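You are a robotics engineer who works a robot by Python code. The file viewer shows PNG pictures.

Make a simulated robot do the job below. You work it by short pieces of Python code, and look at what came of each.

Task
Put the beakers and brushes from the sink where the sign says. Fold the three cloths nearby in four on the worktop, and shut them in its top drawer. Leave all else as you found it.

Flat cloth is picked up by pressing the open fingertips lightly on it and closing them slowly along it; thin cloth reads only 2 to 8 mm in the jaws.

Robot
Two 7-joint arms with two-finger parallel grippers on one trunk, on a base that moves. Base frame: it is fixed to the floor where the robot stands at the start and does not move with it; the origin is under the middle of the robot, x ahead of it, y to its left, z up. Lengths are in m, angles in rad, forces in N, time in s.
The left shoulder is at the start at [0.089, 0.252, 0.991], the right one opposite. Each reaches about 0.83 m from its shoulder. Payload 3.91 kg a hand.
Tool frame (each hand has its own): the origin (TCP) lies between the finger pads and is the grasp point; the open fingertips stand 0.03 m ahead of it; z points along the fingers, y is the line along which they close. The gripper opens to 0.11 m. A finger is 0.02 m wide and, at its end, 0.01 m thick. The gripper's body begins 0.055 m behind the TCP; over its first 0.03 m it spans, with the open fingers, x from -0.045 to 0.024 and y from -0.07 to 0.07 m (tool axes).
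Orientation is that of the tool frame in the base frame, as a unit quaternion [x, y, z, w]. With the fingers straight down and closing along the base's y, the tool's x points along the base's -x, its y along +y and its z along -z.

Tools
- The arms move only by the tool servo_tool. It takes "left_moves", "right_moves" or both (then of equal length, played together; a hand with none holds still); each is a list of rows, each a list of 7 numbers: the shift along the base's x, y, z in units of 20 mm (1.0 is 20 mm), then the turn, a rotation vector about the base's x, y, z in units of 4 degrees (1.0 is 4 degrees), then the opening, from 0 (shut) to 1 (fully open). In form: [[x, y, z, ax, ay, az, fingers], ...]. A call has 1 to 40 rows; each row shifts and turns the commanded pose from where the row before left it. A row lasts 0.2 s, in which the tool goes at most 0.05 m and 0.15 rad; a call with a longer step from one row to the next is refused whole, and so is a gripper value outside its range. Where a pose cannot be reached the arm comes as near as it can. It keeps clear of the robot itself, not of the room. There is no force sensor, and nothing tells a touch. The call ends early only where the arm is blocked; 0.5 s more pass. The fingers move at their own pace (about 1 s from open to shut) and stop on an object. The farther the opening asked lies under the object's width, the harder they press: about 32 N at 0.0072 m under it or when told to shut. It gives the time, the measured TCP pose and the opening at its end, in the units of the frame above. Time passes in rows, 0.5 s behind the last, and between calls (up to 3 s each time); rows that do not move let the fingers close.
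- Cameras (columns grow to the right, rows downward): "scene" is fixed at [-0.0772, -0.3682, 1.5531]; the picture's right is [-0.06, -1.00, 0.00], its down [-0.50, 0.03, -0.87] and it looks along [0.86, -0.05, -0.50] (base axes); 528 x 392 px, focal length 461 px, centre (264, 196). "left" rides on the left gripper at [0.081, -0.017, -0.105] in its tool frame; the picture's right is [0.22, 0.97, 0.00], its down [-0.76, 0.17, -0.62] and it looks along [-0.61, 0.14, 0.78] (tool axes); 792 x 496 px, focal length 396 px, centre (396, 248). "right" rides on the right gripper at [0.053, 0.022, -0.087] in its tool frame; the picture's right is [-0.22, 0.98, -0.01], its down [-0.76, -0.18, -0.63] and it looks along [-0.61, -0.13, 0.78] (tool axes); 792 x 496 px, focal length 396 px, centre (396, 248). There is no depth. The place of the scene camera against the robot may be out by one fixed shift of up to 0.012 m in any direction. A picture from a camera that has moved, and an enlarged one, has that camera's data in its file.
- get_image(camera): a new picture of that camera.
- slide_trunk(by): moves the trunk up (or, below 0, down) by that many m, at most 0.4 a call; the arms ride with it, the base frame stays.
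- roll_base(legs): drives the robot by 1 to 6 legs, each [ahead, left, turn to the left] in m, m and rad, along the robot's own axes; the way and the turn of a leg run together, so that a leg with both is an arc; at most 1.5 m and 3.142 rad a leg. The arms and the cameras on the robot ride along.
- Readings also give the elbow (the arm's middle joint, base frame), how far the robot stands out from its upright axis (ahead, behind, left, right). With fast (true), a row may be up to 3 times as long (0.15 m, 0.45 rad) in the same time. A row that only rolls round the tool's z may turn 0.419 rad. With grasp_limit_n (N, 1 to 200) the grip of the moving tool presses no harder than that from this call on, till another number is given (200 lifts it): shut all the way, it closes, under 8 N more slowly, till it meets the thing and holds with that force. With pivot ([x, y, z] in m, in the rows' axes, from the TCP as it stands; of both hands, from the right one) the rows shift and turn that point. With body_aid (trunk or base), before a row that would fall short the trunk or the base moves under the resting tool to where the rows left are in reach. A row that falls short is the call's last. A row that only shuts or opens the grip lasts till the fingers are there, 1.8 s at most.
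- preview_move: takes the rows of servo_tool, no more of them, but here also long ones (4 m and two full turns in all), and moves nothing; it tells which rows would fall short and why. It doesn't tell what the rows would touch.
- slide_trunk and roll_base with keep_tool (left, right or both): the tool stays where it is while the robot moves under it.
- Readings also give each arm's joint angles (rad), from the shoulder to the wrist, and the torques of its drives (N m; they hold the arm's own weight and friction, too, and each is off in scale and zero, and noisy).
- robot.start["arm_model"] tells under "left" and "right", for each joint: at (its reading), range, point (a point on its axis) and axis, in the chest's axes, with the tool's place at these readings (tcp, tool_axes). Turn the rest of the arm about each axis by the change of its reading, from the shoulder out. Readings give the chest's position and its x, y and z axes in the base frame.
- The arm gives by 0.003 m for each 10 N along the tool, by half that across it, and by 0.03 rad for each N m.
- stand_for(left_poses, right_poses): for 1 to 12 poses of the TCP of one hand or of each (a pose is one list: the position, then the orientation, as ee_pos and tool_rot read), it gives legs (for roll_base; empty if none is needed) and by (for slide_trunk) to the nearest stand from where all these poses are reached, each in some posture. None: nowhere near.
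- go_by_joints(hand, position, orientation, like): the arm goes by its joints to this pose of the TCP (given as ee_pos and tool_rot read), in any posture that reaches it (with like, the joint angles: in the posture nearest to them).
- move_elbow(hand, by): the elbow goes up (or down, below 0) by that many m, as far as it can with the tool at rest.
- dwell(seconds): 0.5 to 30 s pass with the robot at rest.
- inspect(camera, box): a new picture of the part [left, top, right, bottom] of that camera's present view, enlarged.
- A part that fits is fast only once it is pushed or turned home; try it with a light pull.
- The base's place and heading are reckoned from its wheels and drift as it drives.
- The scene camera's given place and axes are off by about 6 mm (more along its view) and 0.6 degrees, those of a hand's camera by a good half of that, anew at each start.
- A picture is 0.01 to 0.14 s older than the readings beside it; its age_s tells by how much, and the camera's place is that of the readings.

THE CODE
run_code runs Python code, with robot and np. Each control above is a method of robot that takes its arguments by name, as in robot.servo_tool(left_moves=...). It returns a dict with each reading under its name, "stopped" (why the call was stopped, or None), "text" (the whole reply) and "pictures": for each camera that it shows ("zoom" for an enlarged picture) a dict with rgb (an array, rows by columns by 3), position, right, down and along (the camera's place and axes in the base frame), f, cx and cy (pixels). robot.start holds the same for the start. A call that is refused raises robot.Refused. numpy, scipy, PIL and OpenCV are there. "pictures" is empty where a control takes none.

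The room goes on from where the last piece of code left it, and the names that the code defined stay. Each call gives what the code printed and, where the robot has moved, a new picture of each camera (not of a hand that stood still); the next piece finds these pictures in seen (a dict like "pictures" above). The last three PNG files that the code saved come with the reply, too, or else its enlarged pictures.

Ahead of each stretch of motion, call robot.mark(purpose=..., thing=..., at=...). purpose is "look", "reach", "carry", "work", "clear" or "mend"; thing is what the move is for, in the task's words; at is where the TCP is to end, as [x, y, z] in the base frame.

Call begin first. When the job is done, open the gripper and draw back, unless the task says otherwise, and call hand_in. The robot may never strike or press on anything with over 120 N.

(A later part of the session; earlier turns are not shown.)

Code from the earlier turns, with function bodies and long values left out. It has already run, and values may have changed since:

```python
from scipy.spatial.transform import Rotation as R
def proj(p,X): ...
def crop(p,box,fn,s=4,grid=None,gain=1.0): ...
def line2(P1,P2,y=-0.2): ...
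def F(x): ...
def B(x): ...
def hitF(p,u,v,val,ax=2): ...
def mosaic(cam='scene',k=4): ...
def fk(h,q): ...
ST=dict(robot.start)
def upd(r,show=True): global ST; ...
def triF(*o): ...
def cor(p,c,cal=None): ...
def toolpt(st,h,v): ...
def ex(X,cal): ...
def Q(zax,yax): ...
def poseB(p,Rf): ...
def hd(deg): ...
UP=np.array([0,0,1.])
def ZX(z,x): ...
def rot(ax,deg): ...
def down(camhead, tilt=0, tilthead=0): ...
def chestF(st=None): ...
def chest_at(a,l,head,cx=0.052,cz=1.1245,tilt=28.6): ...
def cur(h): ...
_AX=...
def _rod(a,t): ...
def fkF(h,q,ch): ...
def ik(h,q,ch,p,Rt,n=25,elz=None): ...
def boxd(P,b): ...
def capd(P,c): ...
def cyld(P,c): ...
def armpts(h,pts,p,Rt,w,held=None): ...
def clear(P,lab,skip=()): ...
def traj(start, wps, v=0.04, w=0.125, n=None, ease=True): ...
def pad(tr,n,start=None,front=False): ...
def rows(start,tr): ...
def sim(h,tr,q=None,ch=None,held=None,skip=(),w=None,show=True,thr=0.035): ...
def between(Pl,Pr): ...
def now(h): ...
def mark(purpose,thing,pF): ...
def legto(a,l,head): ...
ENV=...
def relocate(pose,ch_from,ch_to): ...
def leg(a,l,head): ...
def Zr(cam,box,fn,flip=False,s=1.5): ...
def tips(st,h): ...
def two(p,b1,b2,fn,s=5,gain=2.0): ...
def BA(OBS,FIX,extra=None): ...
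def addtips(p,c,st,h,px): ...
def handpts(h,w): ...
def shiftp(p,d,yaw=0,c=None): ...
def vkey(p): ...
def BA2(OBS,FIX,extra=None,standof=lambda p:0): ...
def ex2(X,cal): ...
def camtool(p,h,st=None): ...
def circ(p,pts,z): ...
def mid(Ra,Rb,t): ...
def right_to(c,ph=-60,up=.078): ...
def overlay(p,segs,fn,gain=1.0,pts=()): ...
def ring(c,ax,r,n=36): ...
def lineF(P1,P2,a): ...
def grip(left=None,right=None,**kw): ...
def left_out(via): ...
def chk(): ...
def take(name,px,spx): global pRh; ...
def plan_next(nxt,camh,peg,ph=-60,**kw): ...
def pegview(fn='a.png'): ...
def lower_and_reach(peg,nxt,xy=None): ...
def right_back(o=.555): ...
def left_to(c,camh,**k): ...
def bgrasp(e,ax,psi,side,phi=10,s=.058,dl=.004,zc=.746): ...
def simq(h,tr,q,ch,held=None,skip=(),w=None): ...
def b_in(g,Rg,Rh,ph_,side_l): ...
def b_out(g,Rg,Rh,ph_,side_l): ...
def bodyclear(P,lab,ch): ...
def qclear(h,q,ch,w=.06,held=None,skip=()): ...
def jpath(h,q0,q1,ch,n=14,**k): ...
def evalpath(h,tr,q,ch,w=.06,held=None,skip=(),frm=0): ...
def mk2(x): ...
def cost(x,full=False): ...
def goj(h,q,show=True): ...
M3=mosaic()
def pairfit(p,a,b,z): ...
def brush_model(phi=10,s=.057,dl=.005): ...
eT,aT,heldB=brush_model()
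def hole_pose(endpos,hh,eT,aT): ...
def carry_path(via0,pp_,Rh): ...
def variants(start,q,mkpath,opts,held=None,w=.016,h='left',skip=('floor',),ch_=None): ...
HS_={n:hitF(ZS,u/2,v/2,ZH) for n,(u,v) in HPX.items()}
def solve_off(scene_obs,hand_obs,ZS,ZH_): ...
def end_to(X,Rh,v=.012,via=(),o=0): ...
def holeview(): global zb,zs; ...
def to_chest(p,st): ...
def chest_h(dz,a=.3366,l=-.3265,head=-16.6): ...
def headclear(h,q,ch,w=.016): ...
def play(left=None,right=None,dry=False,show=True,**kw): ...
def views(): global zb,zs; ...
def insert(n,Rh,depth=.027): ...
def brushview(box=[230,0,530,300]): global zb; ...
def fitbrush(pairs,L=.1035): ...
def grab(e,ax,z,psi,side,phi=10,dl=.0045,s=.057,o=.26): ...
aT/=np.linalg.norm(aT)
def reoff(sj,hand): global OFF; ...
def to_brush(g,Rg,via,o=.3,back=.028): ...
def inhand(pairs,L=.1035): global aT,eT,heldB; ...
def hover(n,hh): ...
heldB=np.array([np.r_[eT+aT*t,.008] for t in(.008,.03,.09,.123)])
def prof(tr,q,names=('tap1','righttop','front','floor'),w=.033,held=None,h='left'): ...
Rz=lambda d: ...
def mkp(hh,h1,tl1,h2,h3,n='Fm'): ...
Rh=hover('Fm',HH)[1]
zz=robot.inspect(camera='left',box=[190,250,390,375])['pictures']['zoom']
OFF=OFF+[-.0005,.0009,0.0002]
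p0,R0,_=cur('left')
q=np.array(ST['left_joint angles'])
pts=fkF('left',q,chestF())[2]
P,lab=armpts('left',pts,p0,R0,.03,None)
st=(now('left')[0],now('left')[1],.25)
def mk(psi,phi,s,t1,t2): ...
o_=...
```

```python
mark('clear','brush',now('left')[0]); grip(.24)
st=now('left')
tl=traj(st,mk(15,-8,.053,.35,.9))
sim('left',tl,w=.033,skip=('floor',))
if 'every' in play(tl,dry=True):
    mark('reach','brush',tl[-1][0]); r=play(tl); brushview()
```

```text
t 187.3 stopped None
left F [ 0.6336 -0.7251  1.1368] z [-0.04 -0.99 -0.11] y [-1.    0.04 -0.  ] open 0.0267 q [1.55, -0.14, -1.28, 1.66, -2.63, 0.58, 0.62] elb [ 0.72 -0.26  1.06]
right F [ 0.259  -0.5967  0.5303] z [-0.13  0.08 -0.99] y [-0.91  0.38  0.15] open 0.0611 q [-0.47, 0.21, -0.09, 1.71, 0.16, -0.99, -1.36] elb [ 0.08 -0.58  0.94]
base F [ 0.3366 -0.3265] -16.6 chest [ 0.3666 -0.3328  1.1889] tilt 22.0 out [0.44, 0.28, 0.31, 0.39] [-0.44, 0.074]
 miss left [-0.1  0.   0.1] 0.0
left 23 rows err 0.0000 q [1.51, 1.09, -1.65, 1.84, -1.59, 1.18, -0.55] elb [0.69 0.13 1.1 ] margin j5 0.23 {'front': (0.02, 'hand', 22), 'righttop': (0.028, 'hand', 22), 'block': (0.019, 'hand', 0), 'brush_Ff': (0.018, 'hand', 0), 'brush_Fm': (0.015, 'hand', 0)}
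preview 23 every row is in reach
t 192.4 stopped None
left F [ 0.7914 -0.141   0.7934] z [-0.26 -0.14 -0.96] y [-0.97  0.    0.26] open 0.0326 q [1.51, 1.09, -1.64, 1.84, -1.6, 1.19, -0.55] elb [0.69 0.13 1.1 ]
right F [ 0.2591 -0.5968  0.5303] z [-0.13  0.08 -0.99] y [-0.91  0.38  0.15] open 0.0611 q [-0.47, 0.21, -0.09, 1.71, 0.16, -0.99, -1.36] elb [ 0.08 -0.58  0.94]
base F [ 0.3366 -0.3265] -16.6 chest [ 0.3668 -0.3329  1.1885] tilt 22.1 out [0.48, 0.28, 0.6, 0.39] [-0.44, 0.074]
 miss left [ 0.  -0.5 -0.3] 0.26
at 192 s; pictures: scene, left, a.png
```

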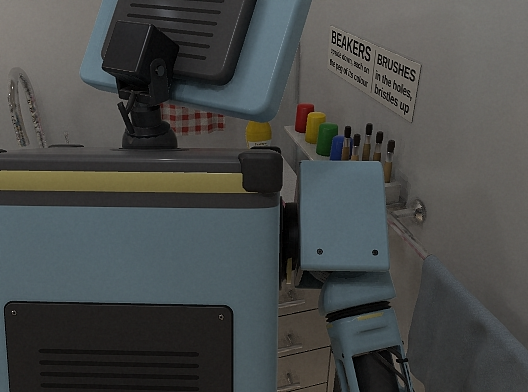

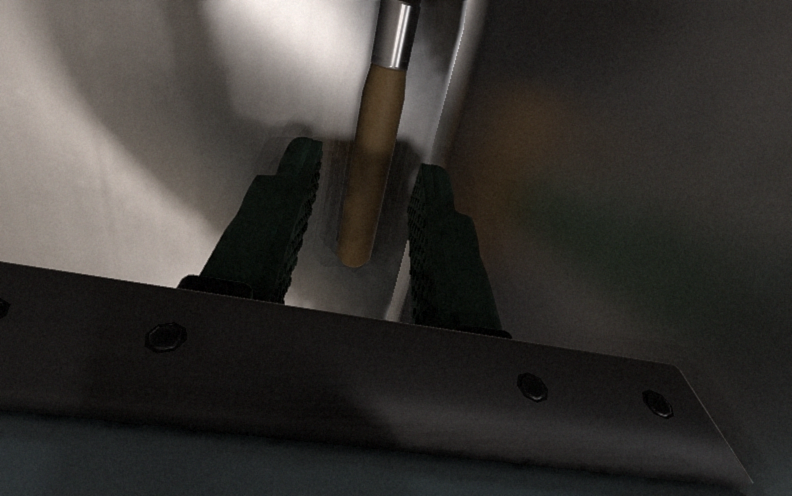

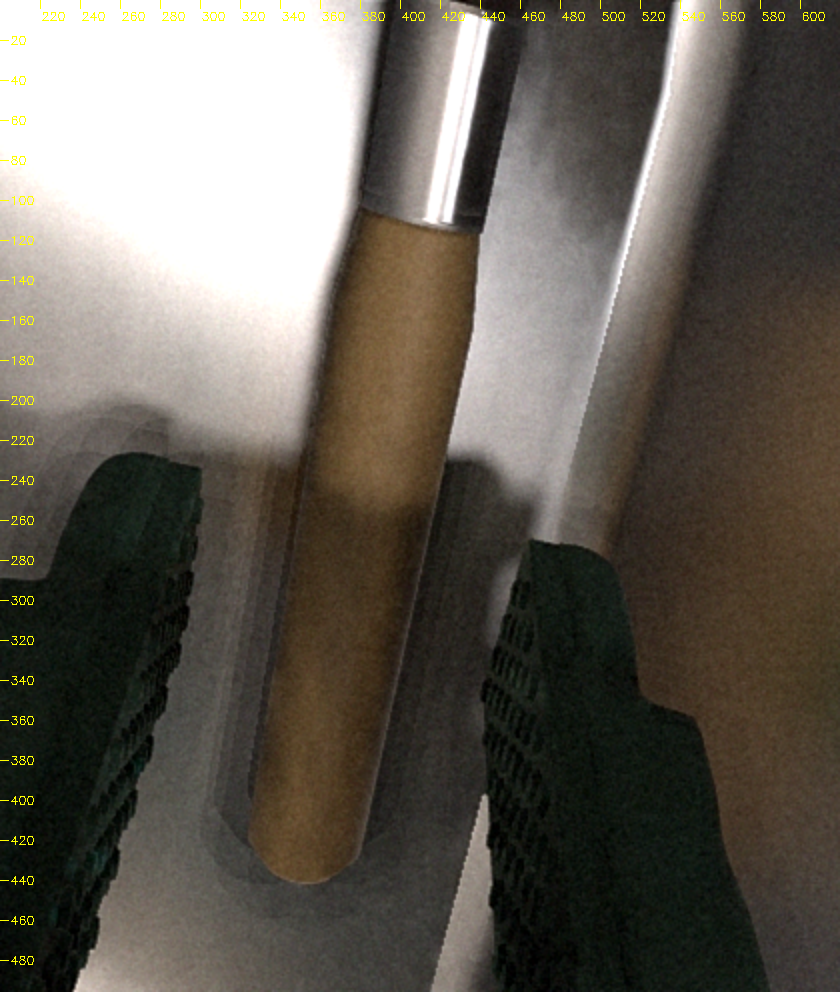

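```python
e,ax,z=fitbrush([((379,103),(441,116)),((323.5,417),(379,426))],L=.0824)
PL=cor(seen['left'],'left');print([hitF(PL,u,v,z-.008).round(3) for u,v in[(463,30),(386,315)]])
assert abs(z-.742)<.006
mark('reach','brush',bgrasp(e,ax,15,[1,0],phi=-8,s=.053,dl=.0035,zc=z)[0])
r=grab(e,ax,z+.001,15,[1,0],phi=-8,dl=.003,s=.054,o=.24)
```

```text
z 0.7420 end [ 0.7764 -0.0937  0.742 ] ax [ 0.002 -1.     0.   ] dia [0.0138, 0.0158] ferrule 0.0824
[array([ 0.747, -0.196,  0.734]), array([ 0.748, -0.052,  0.734])]
left 6 rows err 0.0001 q [1.46, 1.06, -1.66, 1.82, -1.63, 1.14, -0.54] elb [0.69 0.12 1.09] margin j4 0.67 {'front': (0.012, 'hand', 3), 'righttop': (0.025, 'hand', 3), 'floor': (-0.003, 'hand', 3)}
t 194.3 stopped None
left F [ 0.7854 -0.1426  0.7724] z [-0.25 -0.14 -0.96] y [-0.97 -0.01  0.26] open 0.0147 q [1.46, 1.07, -1.65, 1.82, -1.63, 1.14, -0.54] elb [0.69 0.12 1.09]
right F [ 0.2588 -0.5968  0.5302] z [-0.13  0.08 -0.99] y [-0.91  0.38  0.15] open 0.0611 q [-0.47, 0.21, -0.09, 1.71, 0.16, -0.99, -1.36] elb [ 0.08 -0.58  0.94]
base F [ 0.3366 -0.3265] -16.6 chest [ 0.3665 -0.333   1.1885] tilt 22.1 out [0.48, 0.28, 0.6, 0.39] [-0.44, 0.074]
 miss left [2.  1.3 3.6] 0.39
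[9.04, 2.1, 3.37, 3.06, 0.53, -0.17, -0.47]
at 194 s; pictures: scene, left, a.png
```

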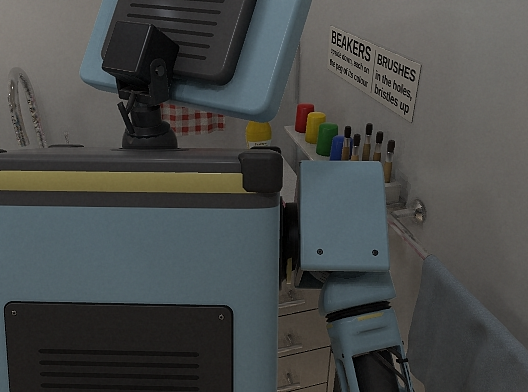

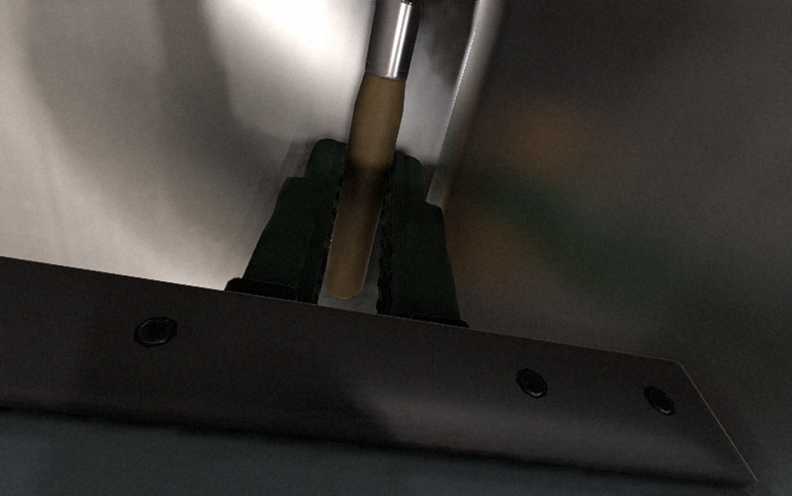

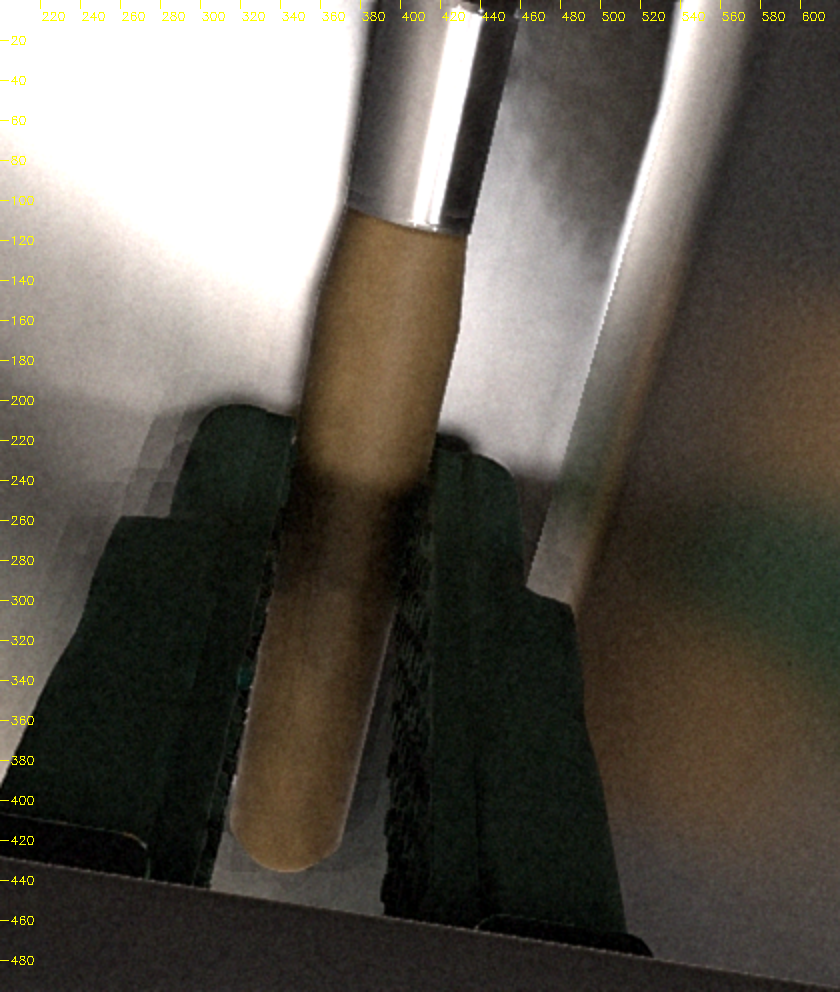

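```python
inhand([((372,102),(435,116)),((314,408),(371.5,420))],L=.0824)
def mkp(hh,t1,t2,n='Fn'):
    ph_,Rh=hover(n,hh);p0,Rg,_=now('left')
    return [(p0-Rg[:,2]*.03,Rg,0),(p0-Rg[:,2]*.125,Rg,0),(np.array([.80,-.20,1.02]),mid(Rg,Rh,t1),0),(np.array([.68,-.47,1.115]),mid(Rg,Rh,t2),0),(ph_-Rh[:,2]*.06+UP*.012,Rh,0),(ph_,Rh,0)]
o_=variants(now('left'),ST['left_joint angles'],mkp,[(-93,.1,.6),(-90,.1,.6),(-90,.15,.7),(-86,.1,.6),(-90,.05,.5)],held=heldB)
for o in o_:
    print(o[0],sim('left',[ (HS_['Fn']+OFF-UP*.025-o[2][-1][1]@eT,o[2][-1][1],0)],q=o[1]['q'],w=.016))
```

```text
],
       [ 0.52425763, -0.6720039 ,  1.11974549,  0.        ],
       [ 0.5221863 , -0.64238249,  1.11546981,  0.        ],
       [ 0.52046019, -0.61769798,  1.11190674,  0.        ],
       [ 0.63573626, -0.66063679,  1.14449028,  0.        ],
       [ 0.63366493, -0.63101537,  1.1402146 ,  0.        ],
       [ 0.63193882, -0.60633086,  1.13665153,  0.        ],
       [ 0.60780446, -0.66258997,  1.14449028,  0.        ],
       [ 0.60573313, -0.63296855,  1.1402146 ,  0.        ],
       [ 0.60400702, -0.60828404,  1.13665153,  0.        ],
       [ 0.57987267, -0.66454315,  1.14449028,  0.        ],
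       [ 0.57780134, -0.63492174,  1.1402146 ,  0.        ],
       [ 0.57607523, -0.61023722,  1.13665153,  0.        ],
       [ 0.55194088, -0.66649633,  1.14449028,  0.        ],
       [ 0.54986955, -0.63687492,  1.1402146 ,  0.        ],
       [ 0.54814344, -0.61219041,  1.13665153,  0.        ],
       [ 0.52400908, -0.66844951,  1.14449028,  0.        ],
       [ 0.52193775, -0.6388281 ,  1.1402146 ,  0.        ],
       [ 0.52021164, -0.61414359,  1.13665153,  0.        ],
       [ 0.59831762, -0.67027768,  1.07477731,  0.        ],
       [ 0.59541776, -0.6288077 ,  1.06879135,  0.        ],
       [ 0.56240532, -0.67278891,  1.07477731,  0.        ],
       [ 0.55950545, -0.63131893,  1.06879135,  0.        ],
       [ 0.59361969, -0.59735994,  1.19771852,  0.019     ],
       [ 0.59133777, -0.58479679,  1.16517747,  0.012     ],
       [ 0.57459767, -0.5891071 ,  1.10834367,  0.038     ],
       [ 0.57287156, -0.56442259,  1.10478061,  0.038     ],
       [ 0.57080023, -0.53480118,  1.10050492,  0.046     ],
       [ 0.48522531, -0.1526041 ,  1.10261661,  0.06      ],
       [ 0.50886536, -0.19895523,  1.03726678,  0.06      ],
       [ 0.53250541, -0.24530637,  0.97191695,  0.06      ],
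       [ 0.55141745, -0.28238728,  0.91963709,  0.075     ],
       [ 0.56545873, -0.37511112,  0.96172163,  0.055     ],
       [ 0.56839544, -0.41456229,  0.99579594,  0.06      ],
       [ 0.57133214, -0.45401346,  1.02987025,  0.065     ],
       [ 0.57391644, -0.48873049,  1.05985564,  0.062     ]])])
left 1 rows err 0.0000 q [0.96, -0.33, -1.06, 1.72, -2.82, 0.53, 0.11] elb [ 0.59 -0.28  0.93] margin j5 0.04 {'front': (-0.053, 'elbow', 0), 'righttop': (-0.054, 'elbow', 0), 'block': (0.008, 'hand', 0), 'brush_Fm': (0.02, 'hand', 0)}
(-90, 0.05, 0.5) (array([ 0.96218027, -0.33016816, -1.05983276,  1.72151279, -2.82415329,
        0.52555188,  0.10597771]), [array([[ 0.57807698, -0.75344706,  1.12196201,  0.        ],
       [ 0.56807698, -0.75047769,  1.12153444,  0.        ],
       [ 0.56307698, -0.72870228,  1.11839894,  0.        ],
       [ 0.56307698, -0.70395749,  1.11483587,  0.        ],
       [ 0.57807698, -0.72375332,  1.11768633,  0.        ],
       [ 0.57807698, -0.75059661,  1.14175784,  0.        ],
       [ 0.56807698, -0.74762724,  1.14133027,  0.        ],
       [ 0.56307698, -0.72585182,  1.13819477,  0.        ],
       [ 0.56307698, -0.70110703,  1.1346317 ,  0.        ],
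       [ 0.57807698, -0.72090286,  1.13748216,  0.        ],
       [ 0.56207698, -0.68147733,  1.10957827,  0.        ],
       [ 0.56207698, -0.65475296,  1.10573015,  0.        ],
       [ 0.56207698, -0.67805678,  1.13333326,  0.        ],
       [ 0.56207698, -0.65133241,  1.12948515,  0.        ],
       [ 0.59407698, -0.75344706,  1.12196201,  0.        ],
       [ 0.60407698, -0.75047769,  1.12153444,  0.        ],
       [ 0.60907698, -0.72870228,  1.11839894,  0.        ],
       [ 0.60907698, -0.70395749,  1.11483587,  0.        ],
       [ 0.59407698, -0.72375332,  1.11768633,  0.        ],
       [ 0.59407698, -0.75059661,  1.14175784,  0.        ],
       [ 0.60407698, -0.74762724,  1.14133027,  0.        ],
       [ 0.60907698, -0.72585182,  1.13819477,  0.        ],
       [ 0.60907698, -0.70110703,  1.1346317 ,  0.        ],
       [ 0.59407698, -0.72090286,  1.13748216,  0.        ],
       [ 0.61007698, -0.68147733,  1.10957827,  0.        ],
       [ 0.61007698, -0.65475296,  1.10573015,  0.        ],
       [ 0.61007698, -0.67805678,  1.13333326,  0.        ],
       [ 0.61007698, -0.65133241,  1.12948515,  0.        ],
       [ 0.64207698, -0.67145263,  1.0950007 ,  0.        ],
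       [ 0.64207698, -0.64175888,  1.09072502,  0.        ],
       [ 0.64207698, -0.61701409,  1.08716195,  0.        ],
       [ 0.61407698, -0.67145263,  1.0950007 ,  0.        ],
       [ 0.61407698, -0.64175888,  1.09072502,  0.        ],
       [ 0.61407698, -0.61701409,  1.08716195,  0.        ],
       [ 0.58607698, -0.67145263,  1.0950007 ,  0.        ],
       [ 0.58607698, -0.64175888,  1.09072502,  0.        ],
       [ 0.58607698, -0.61701409,  1.08716195,  0.        ],
       [ 0.55807698, -0.67145263,  1.0950007 ,  0.        ],
       [ 0.55807698, -0.64175888,  1.09072502,  0.        ],
       [ 0.55807698, -0.61701409,  1.08716195,  0.        ],
       [ 0.53007698, -0.67145263,  1.0950007 ,  0.        ],
       [ 0.53007698, -0.64175888,  1.09072502,  0.        ],
       [ 0.53007698, -0.61701409,  1.08716195,  0.        ],
       [ 0.64207698, -0.66788956,  1.11974549,  0.        ],
       [ 0.64207698, -0.63819581,  1.11546981,  0.        ],
       [ 0.64207698, -0.61345102,  1.11190674,  0.        ],
       [ 0.61407698, -0.66788956,  1.11974549,  0.        ],
       [ 0.61407698, -0.63819581,  1.11546981,  0.        ],
       [ 0.61407698, -0.61345102,  1.11190674,  0.        ],
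       [ 0.58607698, -0.66788956,  1.11974549,  0.        ],
       [ 0.58607698, -0.63819581,  1.11546981,  0.        ],
       [ 0.58607698, -0.61345102,  1.11190674,  0.        ],
       [ 0.55807698, -0.66788956,  1.11974549,  0.        ],
       [ 0.55807698, -0.63819581,  1.11546981,  0.        ],
       [ 0.55807698, -0.61345102,  1.11190674,  0.        ],
       [ 0.53007698, -0.66788956,  1.11974549,  0.        ],
       [ 0.53007698, -0.63819581,  1.11546981,  0.        ],
       [ 0.53007698, -0.61345102,  1.11190674,  0.        ],
       [ 0.64207698, -0.66432649,  1.14449028,  0.        ],
       [ 0.64207698, -0.63463274,  1.1402146 ,  0.        ],
       [ 0.64207698, -0.60988796,  1.13665153,  0.        ],
       [ 0.61407698, -0.66432649,  1.14449028,  0.        ],
       [ 0.61407698, -0.63463274,  1.1402146 ,  0.        ],
       [ 0.61407698, -0.60988796,  1.13665153,  0.        ],
       [ 0.58607698, -0.66432649,  1.14449028,  0.        ],
       [ 0.58607698, -0.63463274,  1.1402146 ,  0.        ],
       [ 0.58607698, -0.60988796,  1.13665153,  0.        ],
       [ 0.55807698, -0.66432649,  1.14449028,  0.        ],
       [ 0.55807698, -0.63463274,  1.1402146 ,  0.        ],
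       [ 0.55807698, -0.60988796,  1.13665153,  0.        ],
       [ 0.53007698, -0.66432649,  1.14449028,  0.        ],
       [ 0.53007698, -0.63463274,  1.1402146 ,  0.        ],
       [ 0.53007698, -0.60988796,  1.13665153,  0.        ],
       [ 0.60407698, -0.67133371,  1.07477731,  0.        ],
       [ 0.60407698, -0.62976246,  1.06879135,  0.        ],
       [ 0.56807698, -0.67133371,  1.07477731,  0.        ],
       [ 0.56807698, -0.62976246,  1.06879135,  0.        ],
       [ 0.60447698, -0.59826588,  1.19771852,  0.019     ],
       [ 0.60307698, -0.58557415,  1.16517747,  0.012     ],
       [ 0.58607698, -0.58870624,  1.10834367,  0.038     ],
       [ 0.58607698, -0.56396145,  1.10478061,  0.038     ],
       [ 0.58607698, -0.5342677 ,  1.10050492,  0.046     ],
       [ 0.49695041, -0.15057489,  1.10641422,  0.06      ],
       [ 0.53036137, -0.19523501,  1.04422906,  0.06      ],
       [ 0.56377233, -0.23989514,  0.98204391,  0.06      ],
       [ 0.5905011 , -0.27562324,  0.93229579,  0.075     ],
       [ 0.59708138, -0.37034173,  0.97168149,  0.055     ],
       [ 0.59431029, -0.41133232,  1.00390289,  0.06      ],
       [ 0.59153921, -0.45232291,  1.0361243 ,  0.065     ],
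       [ 0.58910065, -0.48839463,  1.06447914,  0.062     ]])])
at 194 s; pictures: none, as the robot has not moved
```

```python
print(eT,aT)
for o in o_: print(o[0],o[1]['q'].round(2),'%.3f'%o[1]['d'],o[1]['wl'],'%.2f'%o[1]['mg'])
def scan(h,p,Rt,ch,q0s,w=.016,skip=('block','brush_Fm','brush_Fn','shelf')):
    out=[];rg=_AX[h][3]
    for q0 in q0s:
        q,e,pts=ik(h,np.array(q0),ch,p,Rt,n=40)
        if e>1e-3:continue
        P,lab=armpts(h,pts,p,Rt,w,None);c=clear(P,lab,skip);n=min(c,key=lambda k:c[k][0])
        out.append((round(float(pts[3][2]),2),pts[3][:2].round(2).tolist(),q.round(2).tolist(),round(float(np.minimum(q-rg[:,0],rg[:,1]-q).min()),2),n,round(float(c[n][0]),3),round(float(bodyclear(P,lab,ch)),3)))
    return sorted(out)
for nm,ch in(('now',chestF()),('up',chest_at(.3366,-.3265,-16.6,.005,1.26,12))):
  for hh in(-90,-100,-110):
    pf,Rf=hole_pose(HS_['Fn']+OFF-UP*.025,hh,eT,aT)
    print(nm,hh)
    for x in scan('left',pf,Rf,ch,[[1.0,-.3,-1.,1.7,-2.6,.5,.1],[1.3,-.2,-1.2,1.7,-2.7,.5,.4],[1.6,-.1,-1.3,1.7,-2.8,.5,.7],[1.9,-.1,-1.5,1.7,-2.8,.5,1.0]]):print('  ',x)
```

```text
[-0.05249828  0.          0.02370064] [0.98979153 0.         0.14252273]
(-93, 0.1, 0.6) [ 1.2  -0.25 -1.11  1.8  -2.82  0.56  0.39] -0.024 ('front', 'elbow', 21) 0.04
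(-90, 0.1, 0.6) [ 1.03 -0.34 -1.02  1.81 -2.83  0.65  0.18] -0.062 ('front', 'elbow', 20) 0.03
(-90, 0.15, 0.7) [ 1.02 -0.35 -1.02  1.81 -2.82  0.66  0.16] -0.067 ('front', 'elbow', 19) 0.04
(-86, 0.1, 0.6) [ 0.93 -0.39 -0.98  1.83 -2.85  0.69  0.06] -0.061 ('front', 'elbow', 19) 0.01
(-90, 0.05, 0.5) [ 1.01 -0.35 -1.01  1.81 -2.82  0.66  0.13] -0.060 ('righttop', 'elbow', 22) 0.05
now -90
   (0.93, [0.58, -0.28], [0.94, -0.34, -1.04, 1.72, -2.8, 0.53, 0.05], 0.06, 'righttop', -0.052, 0.032)
   (0.93, [0.59, -0.28], [0.96, -0.33, -1.06, 1.72, -2.83, 0.52, 0.11], 0.04, 'righttop', -0.054, 0.039)
   (0.93, [0.59, -0.28], [0.96, -0.33, -1.06, 1.72, -2.82, 0.53, 0.1], 0.04, 'righttop', -0.054, 0.038)
   (0.93, [0.59, -0.28], [0.96, -0.33, -1.06, 1.72, -2.82, 0.53, 0.1], 0.04, 'righttop', -0.054, 0.038)
now -100
   (0.97, [0.65, -0.26], [1.17, -0.23, -1.13, 1.65, -2.42, 0.38, -0.0], 0.17, 'righttop', -0.023, 0.103)
   (0.99, [0.68, -0.25], [1.3, -0.17, -1.24, 1.65, -2.64, 0.3, 0.37], 0.23, 'righttop', 0.004, 0.119)
   (1.0, [0.69, -0.25], [1.35, -0.16, -1.28, 1.65, -2.74, 0.27, 0.52], 0.12, 'righttop', 0.014, 0.12)
   (1.0, [0.69, -0.25], [1.35, -0.16, -1.28, 1.65, -2.74, 0.27, 0.52], 0.12, 'righttop', 0.014, 0.12)
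now -110
   (1.07, [0.73, -0.25], [1.61, -0.11, -1.47, 1.54, -2.72, -0.02, 0.79], 0.15, 'brush_Bn', 0.039, 0.132)
   (1.07, [0.73, -0.25], [1.61, -0.11, -1.47, 1.54, -2.62, -0.03, 0.7], 0.24, 'brush_Bn', 0.039, 0.132)
   (1.08, [0.74, -0.25], [1.62, -0.11, -1.48, 1.54, -2.26, -0.03, 0.35], 0.29, 'brush_Bn', 0.039, 0.132)
   (1.1, [0.74, -0.25], [1.69, -0.1, -1.55, 1.54, -1.75, -0.1, -0.09], 0.3, 'brush_Bn', 0.039, 0.13)
up -90
   (1.0, [0.58, -0.24], [0.78, -0.24, -1.12, 1.58, -2.74, 0.29, 0.06], 0.12, 'righttop', 0.011, 0.038)
   (1.0, [0.58, -0.24], [0.78, -0.24, -1.12, 1.58, -2.73, 0.29, 0.04], 0.13, 'righttop', 0.011, 0.037)
   (1.0, [0.58, -0.24], [0.78, -0.24, -1.12, 1.58, -2.72, 0.29, 0.03], 0.14, 'righttop', 0.011, 0.036)
   (1.0, [0.58, -0.24], [0.8, -0.23, -1.14, 1.58, -2.79, 0.28, 0.13], 0.07, 'righttop', 0.013, 0.042)
up -100
   (1.05, [0.65, -0.23], [1.08, -0.13, -1.32, 1.5, -2.3, 0.08, -0.01], 0.27, 'brush_Bn', 0.04, 0.096)
   (1.06, [0.66, -0.23], [1.11, -0.13, -1.36, 1.5, -2.67, 0.06, 0.4], 0.19, 'brush_Bn', 0.04, 0.101)
   (1.06, [0.66, -0.23], [1.12, -0.12, -1.37, 1.5, -2.78, 0.06, 0.52], 0.08, 'brush_Bn', 0.04, 0.102)
   (1.06, [0.66, -0.23], [1.12, -0.12, -1.36, 1.5, -2.74, 0.06, 0.48], 0.12, 'brush_Bn', 0.04, 0.101)
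up -110
   (1.12, [0.7, -0.24], [1.35, -0.11, -1.56, 1.38, -2.69, -0.22, 0.7], 0.17, 'brush_Bn', 0.039, 0.125)
   (1.12, [0.7, -0.24], [1.35, -0.11, -1.55, 1.38, -2.71, -0.21, 0.72], 0.15, 'brush_Bn', 0.039, 0.124)
   (1.14, [0.71, -0.24], [1.42, -0.12, -1.64, 1.38, -2.37, -0.26, 0.46], 0.29, 'brush_Bn', 0.039, 0.128)
   (1.17, [0.71, -0.25], [1.55, -0.13, -1.79, 1.38, -1.97, -0.37, 0.2], 0.27, 'brush_Bn', 0.039, 0.131)
at 194 s; pictures: none, as the robot has not moved
```

```python
def hover2(n,hh,tlt):
    p_,Rh=hover(n,hh);E_=p_+Rh@eT
    Rh=R.from_rotvec(Rh[:,1]*np.radians(-tlt)).as_matrix()@Rh
    return E_-Rh@eT,Rh
print(hover2('Fn',-100,3)[1][:,2],hover2('Fn',-100,0)[1][:,2])
def mkp(hh,tlt,t1,t2,t3,a2=.68,n='Fn'):
    ph_,Rh=hover2(n,hh,tlt);p0,Rg,_=now('left')
    return [(p0-Rg[:,2]*.03,Rg,0),(p0-Rg[:,2]*.125,Rg,0),(np.array([.80,-.20,1.02]),mid(Rg,Rh,t1),0),(np.array([a2,-.47,1.125]),mid(Rg,Rh,t2),0),(ph_-Rh[:,2]*.07+UP*.008,mid(Rg,Rh,t3),0),(ph_,Rh,0)]
res=[]
for hh in(-100,-104):
  for tlt in(0,3):
    for t1,t2,t3 in[(.05,.45,.85),(.1,.6,.95),(.03,.35,.8)]:
      for a2 in(.68,.73):
        tr=traj(now('left'),mkp(hh,tlt,t1,t2,t3,a2));Rh=tr[-1][1]
        tr2=traj(tr[-1],[(HS_['Fn']+OFF+UP*.008-Rh@eT,Rh,0),(HS_['Fn']+OFF-UP*.022-Rh@eT,Rh,0)],v=.012)
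        e_=evalpath('left',tr+tr2,ST['left_joint angles'],chestF(),w=.016,skip=('floor','block','brush_Fm'),frm=3)
        print(hh,tlt,t1,t2,t3,a2,e_['q'].round(2).tolist(),'d %.3f'%e_['d'],e_['wl'],'mg %.2f q6 %.2f jump %.2f'%(e_['mg'],np.abs(e_['qs'][:,5]).min(),e_['jump']))
```

```text
[-0.1729352  -0.98076425  0.09052572] [-0.1718755  -0.97475437  0.14252273]
-100 0 0.05 0.45 0.85 0.68 [1.38, -0.15, -1.3, 1.65, -2.82, 0.27, 0.63] d 0.022 ('righttop', 'elbow', 29) mg 0.05 q6 0.27 jump 0.21
-100 0 0.05 0.45 0.85 0.73 [1.38, -0.15, -1.3, 1.65, -2.81, 0.27, 0.62] d 0.022 ('righttop', 'elbow', 29) mg 0.05 q6 0.27 jump 0.25
-100 0 0.1 0.6 0.95 0.68 [1.37, -0.16, -1.28, 1.65, -2.77, 0.27, 0.57] d 0.019 ('righttop', 'elbow', 28) mg 0.09 q6 0.27 jump 0.24
-100 0 0.1 0.6 0.95 0.73 [1.35, -0.16, -1.28, 1.65, -2.74, 0.28, 0.53] d 0.016 ('righttop', 'elbow', 29) mg 0.12 q6 0.28 jump 0.27
-100 0 0.03 0.35 0.8 0.68 [1.38, -0.15, -1.3, 1.65, -2.83, 0.27, 0.64] d 0.023 ('righttop', 'elbow', 30) mg 0.03 q6 0.27 jump 0.20
-100 0 0.03 0.35 0.8 0.73 [1.38, -0.15, -1.3, 1.65, -2.83, 0.27, 0.64] d 0.023 ('righttop', 'elbow', 30) mg 0.03 q6 0.27 jump 0.23
-100 3 0.05 0.45 0.85 0.68 [1.44, -0.15, -1.32, 1.66, -2.77, 0.32, 0.65] d 0.038 ('righttop', 'elbow', 29) mg 0.09 q6 0.32 jump 0.21
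-100 3 0.05 0.45 0.85 0.73 [1.44, -0.15, -1.32, 1.66, -2.77, 0.32, 0.65] d 0.038 ('righttop', 'elbow', 29) mg 0.09 q6 0.32 jump 0.24
-100 3 0.1 0.6 0.95 0.68 [1.42, -0.16, -1.3, 1.66, -2.74, 0.32, 0.59] d 0.034 ('righttop', 'elbow', 28) mg 0.12 q6 0.32 jump 0.24
-100 3 0.1 0.6 0.95 0.73 [1.41, -0.16, -1.29, 1.66, -2.72, 0.33, 0.56] d 0.031 ('righttop', 'elbow', 29) mg 0.14 q6 0.33 jump 0.26
-100 3 0.03 0.35 0.8 0.68 [1.44, -0.15, -1.32, 1.66, -2.78, 0.31, 0.66] d 0.038 ('brush_Bn', 'hand', 27) mg 0.08 q6 0.31 jump 0.20
-100 3 0.03 0.35 0.8 0.73 [1.44, -0.15, -1.32, 1.66, -2.78, 0.31, 0.66] d 0.038 ('brush_Bn', 'hand', 27) mg 0.08 q6 0.31 jump 0.23
-104 0 0.05 0.45 0.85 0.68 [1.44, -0.14, -1.33, 1.62, -2.57, 0.18, 0.46] d 0.038 ('righttop', 'elbow', 29) mg 0.26 q6 0.18 jump 0.19
-104 0 0.05 0.45 0.85 0.73 [1.44, -0.14, -1.33, 1.62, -2.57, 0.18, 0.46] d 0.038 ('righttop', 'elbow', 29) mg 0.26 q6 0.18 jump 0.24
-104 0 0.1 0.6 0.95 0.68 [1.43, -0.14, -1.32, 1.62, -2.54, 0.18, 0.41] d 0.035 ('righttop', 'elbow', 28) mg 0.25 q6 0.18 jump 0.22
-104 0 0.1 0.6 0.95 0.73 [1.42, -0.14, -1.31, 1.62, -2.51, 0.19, 0.38] d 0.034 ('righttop', 'elbow', 28) mg 0.25 q6 0.19 jump 0.28
-104 0 0.03 0.35 0.8 0.68 [1.44, -0.14, -1.33, 1.62, -2.58, 0.18, 0.47] d 0.038 ('righttop', 'elbow', 30) mg 0.26 q6 0.18 jump 0.18
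-104 0 0.03 0.35 0.8 0.73 [1.44, -0.14, -1.33, 1.62, -2.58, 0.18, 0.47] d 0.038 ('righttop', 'elbow', 30) mg 0.26 q6 0.18 jump 0.21
-104 3 0.05 0.45 0.85 0.68 [1.49, -0.14, -1.34, 1.62, -2.54, 0.23, 0.47] d 0.038 ('brush_Bn', 'hand', 26) mg 0.26 q6 0.23 jump 0.18
-104 3 0.05 0.45 0.85 0.73 [1.49, -0.14, -1.34, 1.62, -2.54, 0.23, 0.48] d 0.038 ('brush_Bn', 'hand', 26) mg 0.26 q6 0.23 jump 0.22
-104 3 0.1 0.6 0.95 0.68 [1.48, -0.14, -1.33, 1.62, -2.51, 0.23, 0.44] d 0.038 ('brush_Bn', 'hand', 25) mg 0.25 q6 0.23 jump 0.21
-104 3 0.1 0.6 0.95 0.73 [1.47, -0.14, -1.32, 1.62, -2.49, 0.24, 0.41] d 0.038 ('brush_Bn', 'hand', 26) mg 0.25 q6 0.24 jump 0.25
-104 3 0.03 0.35 0.8 0.68 [1.49, -0.14, -1.34, 1.62, -2.54, 0.23, 0.48] d 0.038 ('brush_Bn', 'hand', 27) mg 0.26 q6 0.23 jump 0.17
-104 3 0.03 0.35 0.8 0.73 [1.49, -0.14, -1.34, 1.62, -2.55, 0.22, 0.49] d 0.038 ('brush_Bn', 'hand', 27) mg 0.26 q6 0.22 jump 0.20
at 194 s; pictures: none, as the robot has not moved
```

```python
HH=-104;OFF=np.array([.0085,-.0035,-.004])
tl=traj(now('left'),mkp(HH,2,.05,.45,.85,.68)); Rh=tl[-1][1]
k=next(i for i,t in enumerate(tl) if t[0][2]>.93)+1;print(k,len(tl))
if 'every' in play(tl,dry=True):
    mark('carry','brush',tl[-1][0]); r=play(tl[:k],show=False)
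    sinkpic=robot.get_image(camera='left')['pictures']['left']
    r=play(tl[k:]); views()
    crop(sinkpic,(0,0,792,496),'b.png',1,100,1.8)
```

```text
5 24
preview 24 every row is in reach
t 199.9 stopped None
left F [ 0.5935 -0.7081  1.1741] z [-0.24 -0.96  0.11] y [-0.97  0.24 -0.  ] open 0.0147 q [1.52, -0.11, -1.27, 1.71, -2.49, 0.3, 0.47] elb [ 0.73 -0.25  1.05]
right F [ 0.2591 -0.5967  0.5305] z [-0.13  0.08 -0.99] y [-0.91  0.38  0.15] open 0.0611 q [-0.47, 0.21, -0.09, 1.71, 0.16, -0.99, -1.36] elb [ 0.08 -0.58  0.94]
base F [ 0.3366 -0.3265] -16.6 chest [ 0.3665 -0.3328  1.1889] tilt 22.0 out [0.43, 0.28, 0.31, 0.39] [-0.44, 0.074]
 miss left [-0.3  0.  -0.5] 0.25
scene pred [[288.0, 591.8], [335.9, 261.1]] hand pred {'Bf': [-631.2, 239.1], 'Bm': [-233.6, 236.2], 'Bn': [110.4, 234.4], 'Ff': [-758.1, 543.2], 'Fm': [-259.0, 510.7], 'Fn': [158.8, 485.4]} [207.2 442.6]
end rel. holes {'Fn': [-0.2, 15.9, 19.6]}
at 200 s; pictures: scene, left, a.png, c.png, b.png
```

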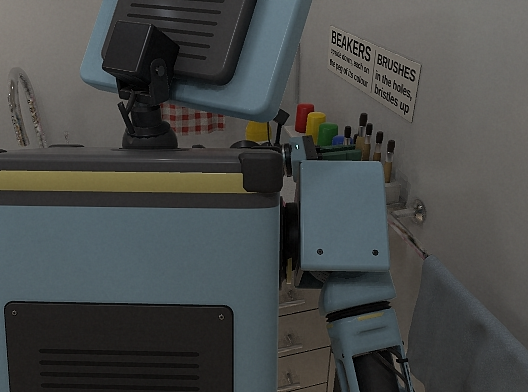

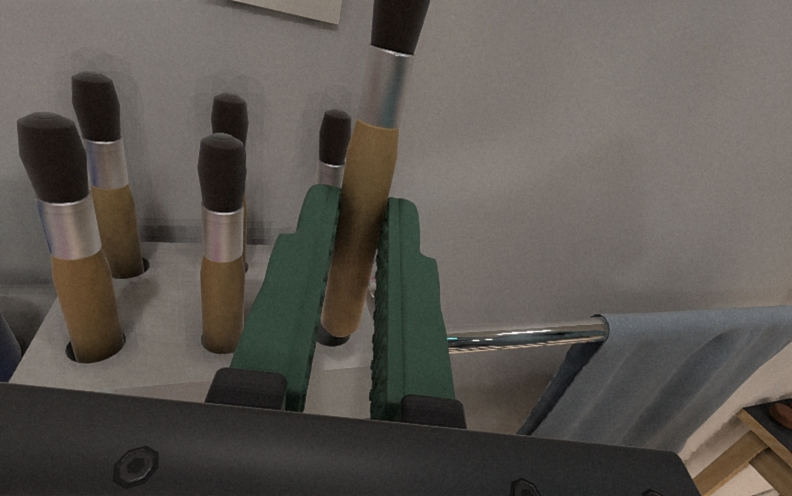

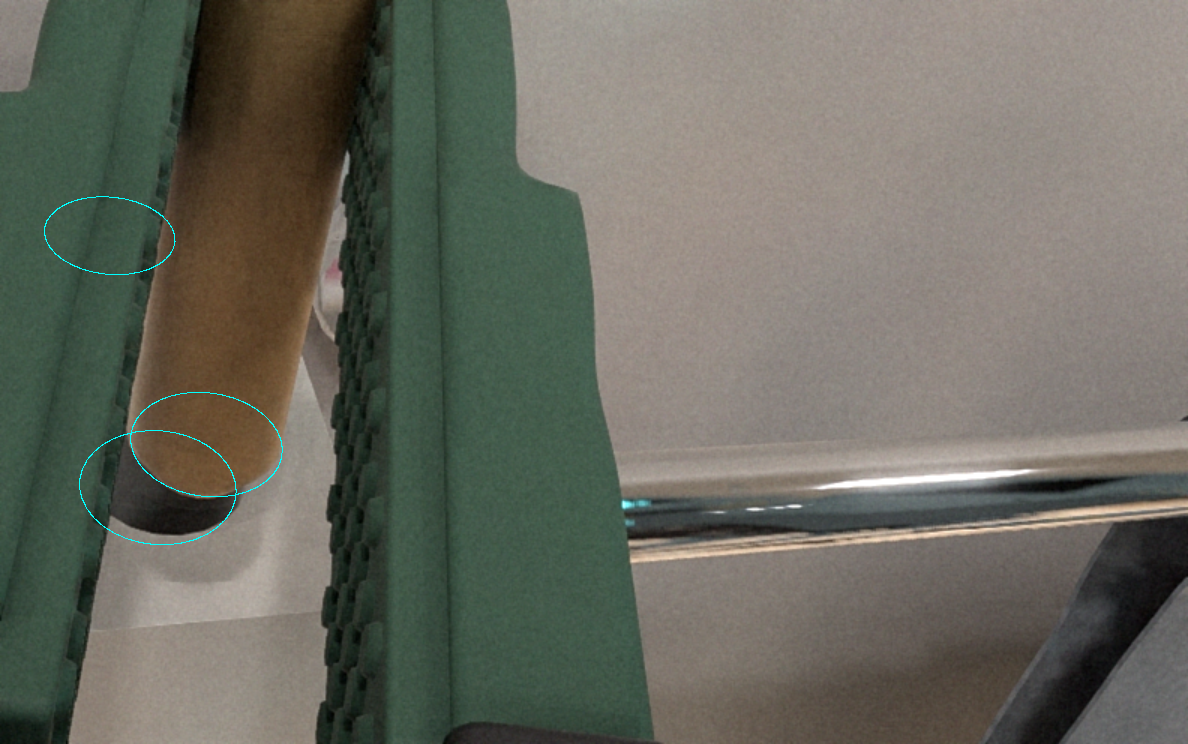

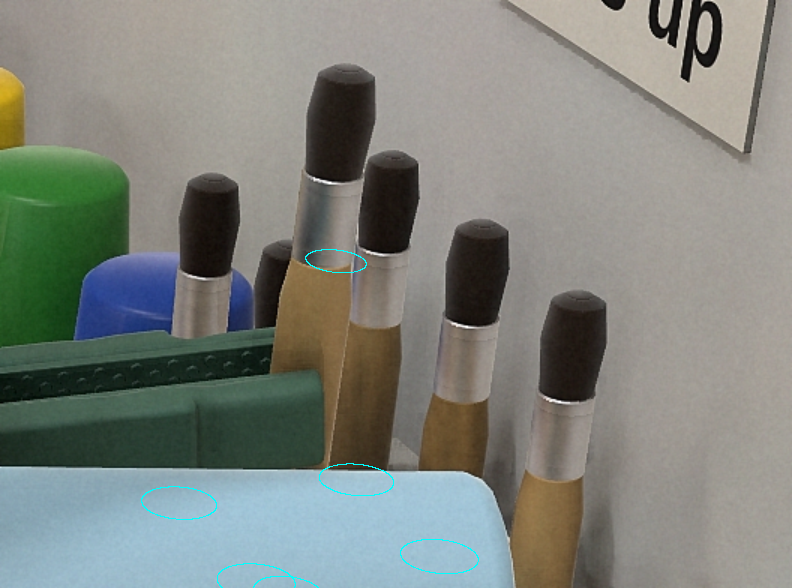

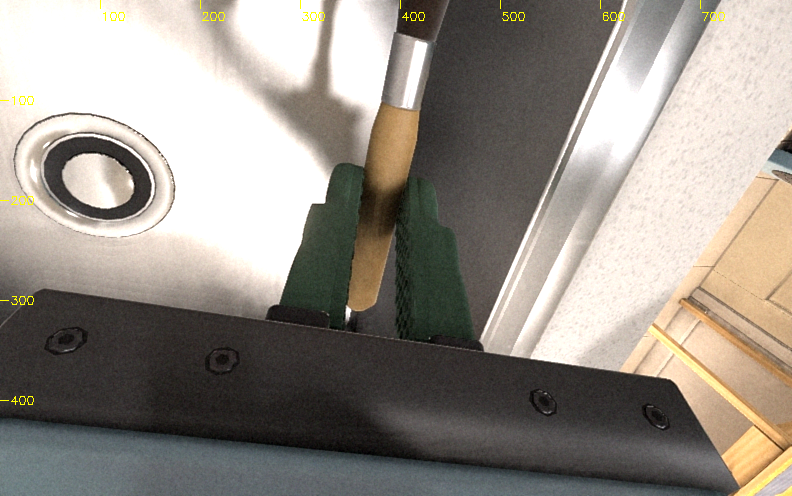

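```python
reoff([(.0865,(323,260))],{'Fn':(166,478)})
views()
zz=robot.inspect(camera='left',box=[40,220,400,445])['pictures']['zoom'];pl,Rl,_=cur('left')
overlay(cor(zz,'left'),sum([ring(HS_[n]+OFF,UP,.0094) for n in HS_],[]),'b.png',1.8)
```

```text
OFF [ 0.0085 -0.0035 -0.004 ] -> [ 0.0072 -0.0058 -0.0043] [ 0.4 -0.3  0.  -0.7  0.4 -0.3 -0.2]
scene pred [[276.6, 589.7], [324.0, 259.0]] hand pred {'Bf': [-614.4, 229.6], 'Bm': [-222.5, 227.4], 'Bn': [117.1, 226.2], 'Ff': [-735.3, 526.6], 'Fm': [-245.2, 496.1], 'Fn': [166.2, 472.3]} [207.2 442.6]
end rel. holes {'Fn': [1.0, 18.2, 19.8]}
at 200 s; pictures: a.png, c.png, b.png
```

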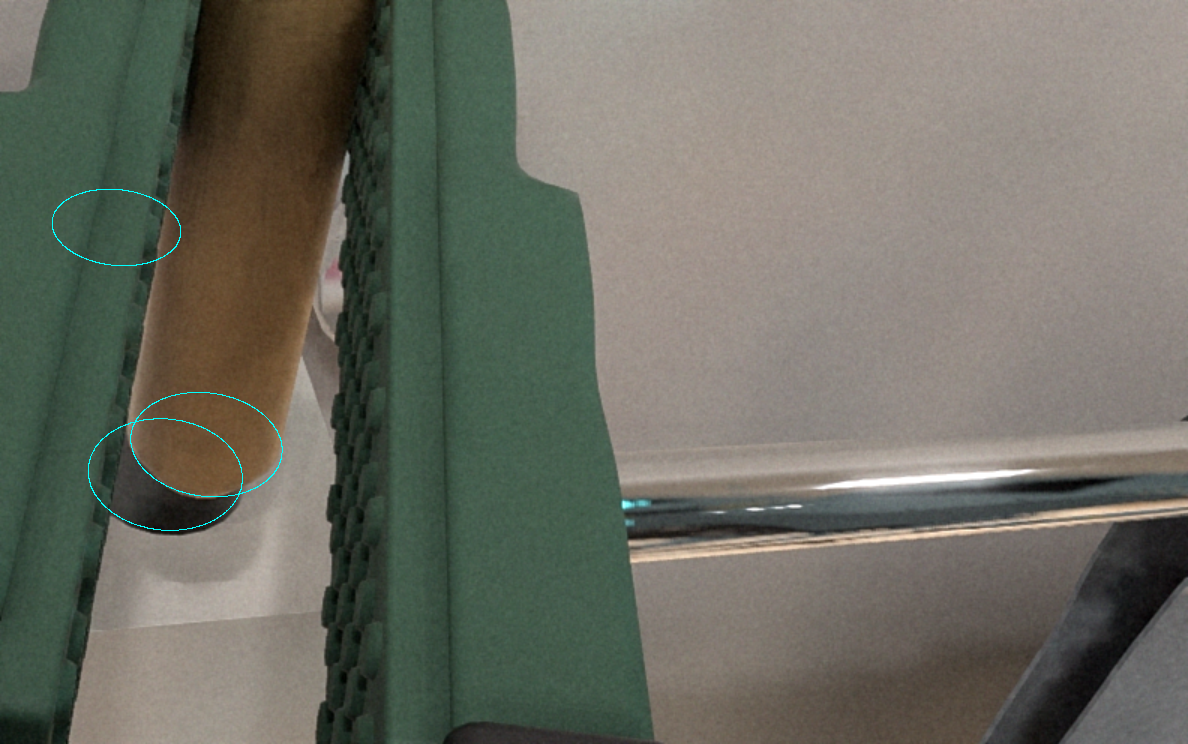

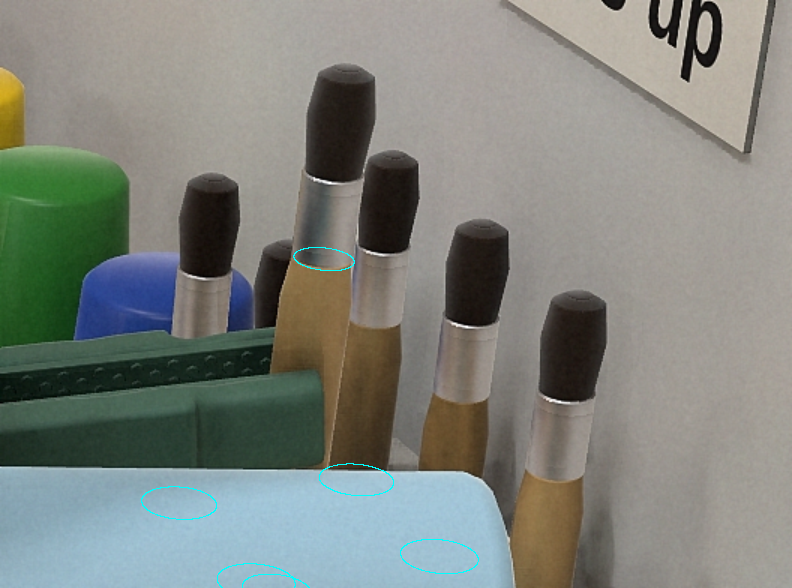

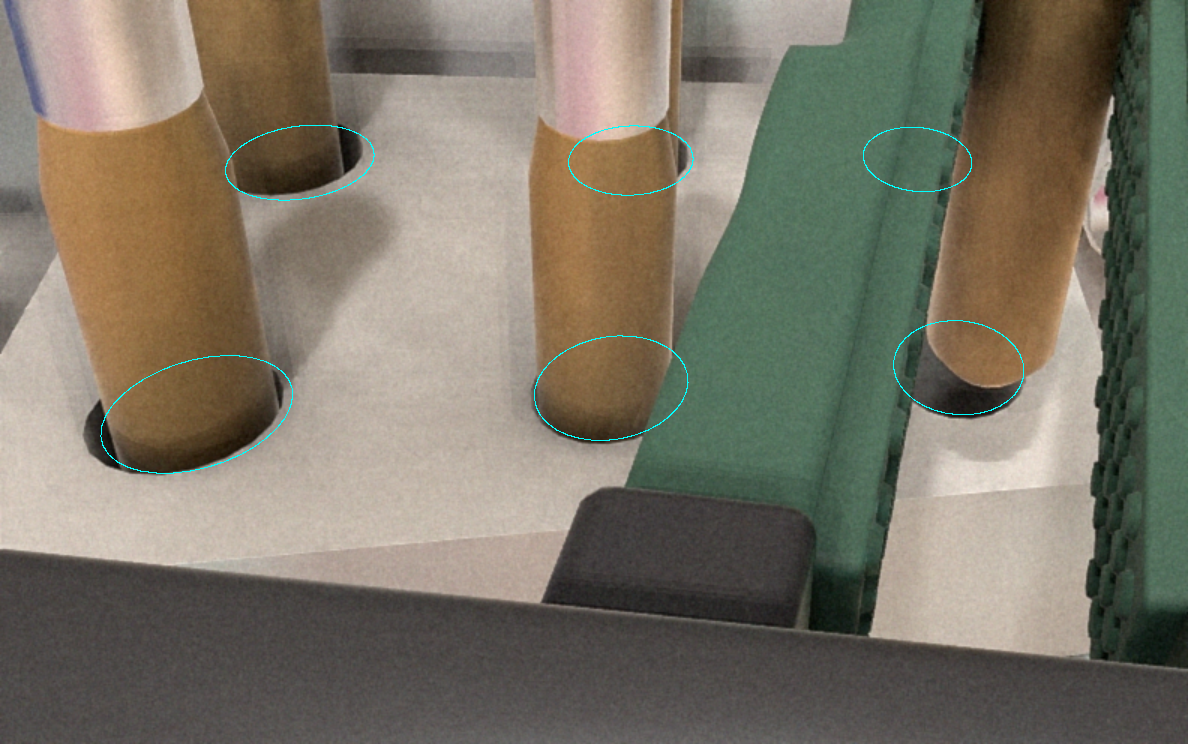

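```python
OFF=OFF+[.0001,.0012,0.0005]
X=HS_['Fn']+OFF
t1=end_to(X+UP*.008,Rh,via=[X+UP*.014+(cur('left')[0]+cur('left')[1]@eT-X)*[.25,.25,0]],v=.014)
t2=traj(t1[-1],[(X-UP*.023-Rh@eT,Rh,0)],v=.008)
tl=t1+[t1[-1]]+t2;_=sim('left',tl,w=.016,thr=.05)
if 'every' in play(tl,dry=True):
    mark('carry','brush',tl[-1][0]);r=play(tl);print(ST['left_joint torques'])
```

```text
left 10 rows err 0.0001 q [1.46, -0.14, -1.33, 1.62, -2.52, 0.22, 0.43] elb [ 0.71 -0.25  1.03] margin j2 0.25 {'front': (0.046, 'elbow', 9), 'righttop': (0.044, 'elbow', 9), 'shelf': (0.047, 'hand', 9), 'block': (0.012, 'hand', 9), 'brush_Bm': (0.045, 'hand', 6), 'brush_Bn': (0.038, 'hand', 2), 'brush_Fm': (0.016, 'hand', 6)}
preview 10 every row is in reach
t 202.2 stopped None
left F [ 0.5935 -0.7258  1.1321] z [-0.24 -0.96  0.11] y [-0.97  0.24 -0.  ] open 0.0147 q [1.46, -0.14, -1.32, 1.61, -2.5, 0.21, 0.41] elb [ 0.71 -0.25  1.03]
right F [ 0.259  -0.5967  0.5303] z [-0.13  0.08 -0.99] y [-0.91  0.38  0.15] open 0.0611 q [-0.47, 0.21, -0.09, 1.71, 0.16, -0.99, -1.36] elb [ 0.08 -0.58  0.94]
base F [ 0.3366 -0.3265] -16.6 chest [ 0.3665 -0.3329  1.1889] tilt 22.0 out [0.43, 0.28, 0.31, 0.39] [-0.44, 0.074]
 miss left [ 0.9 -0.5  0.2] 0.12
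[15.09, -4.95, 7.5, 4.36, -0.11, -1.13, -0.34]
at 202 s; pictures: scene, left
```

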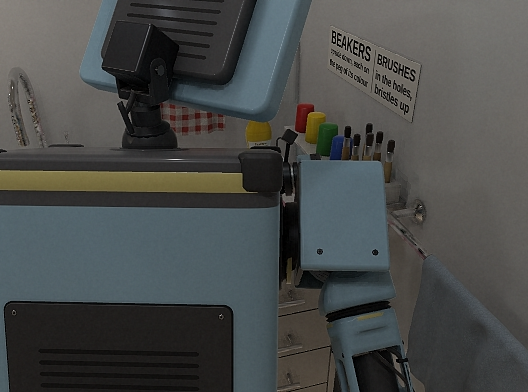

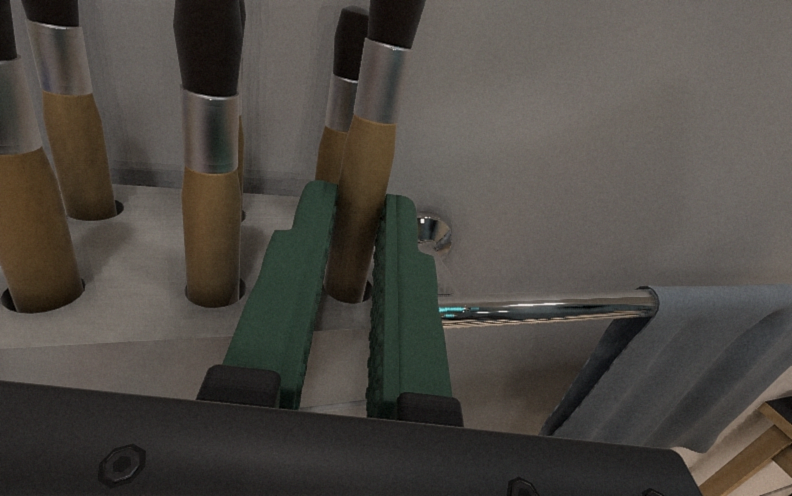

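```python
mark('clear','brush',now('left')[0]); r=grip(.23,grasp_limit_n=200)
ENV['brush_Fn']=('y',[HS_['Fn'][0]+OFF[0],HS_['Fn'][1]+OFF[1],.009,1.1,1.2])
print(M3['rgb'].shape,M3['f'],M3['cx'],M3['cy'],F(M3['position']))
from PIL import Image
Image.fromarray(np.clip(M3['rgb'].astype(float)*1.5,0,255).astype('uint8')).resize((1584,1176)).save('a.png')
zblue=robot.inspect(camera='left',box=[492,250,792,496])['pictures']['zoom'];crop(zblue,(0,0,zblue['rgb'].shape[1],496),'b.png',2,40,1.8)
```

```text
t 202.7 stopped None
left F [ 0.5936 -0.7258  1.132 ] z [-0.24 -0.96  0.11] y [-0.97  0.24 -0.  ] open 0.0258 q [1.46, -0.14, -1.32, 1.61, -2.5, 0.21, 0.41] elb [ 0.71 -0.25  1.03]
right F [ 0.259  -0.5967  0.5303] z [-0.13  0.08 -0.99] y [-0.91  0.38  0.15] open 0.0611 q [-0.47, 0.21, -0.09, 1.71, 0.16, -0.99, -1.36] elb [ 0.08 -0.58  0.94]
base F [ 0.3366 -0.3265] -16.6 chest [ 0.3667 -0.3328  1.1889] tilt 22.0 out [0.43, 0.28, 0.31, 0.39] [-0.44, 0.074]
 miss left [ 0.1 -0.  -0.1] 0.1
(1568, 2112, 3) 1843.2 1056.0 784.0 [-0.1533 -0.3436  1.5531]
at 204 s; pictures: scene, left, a.png, b.png
```

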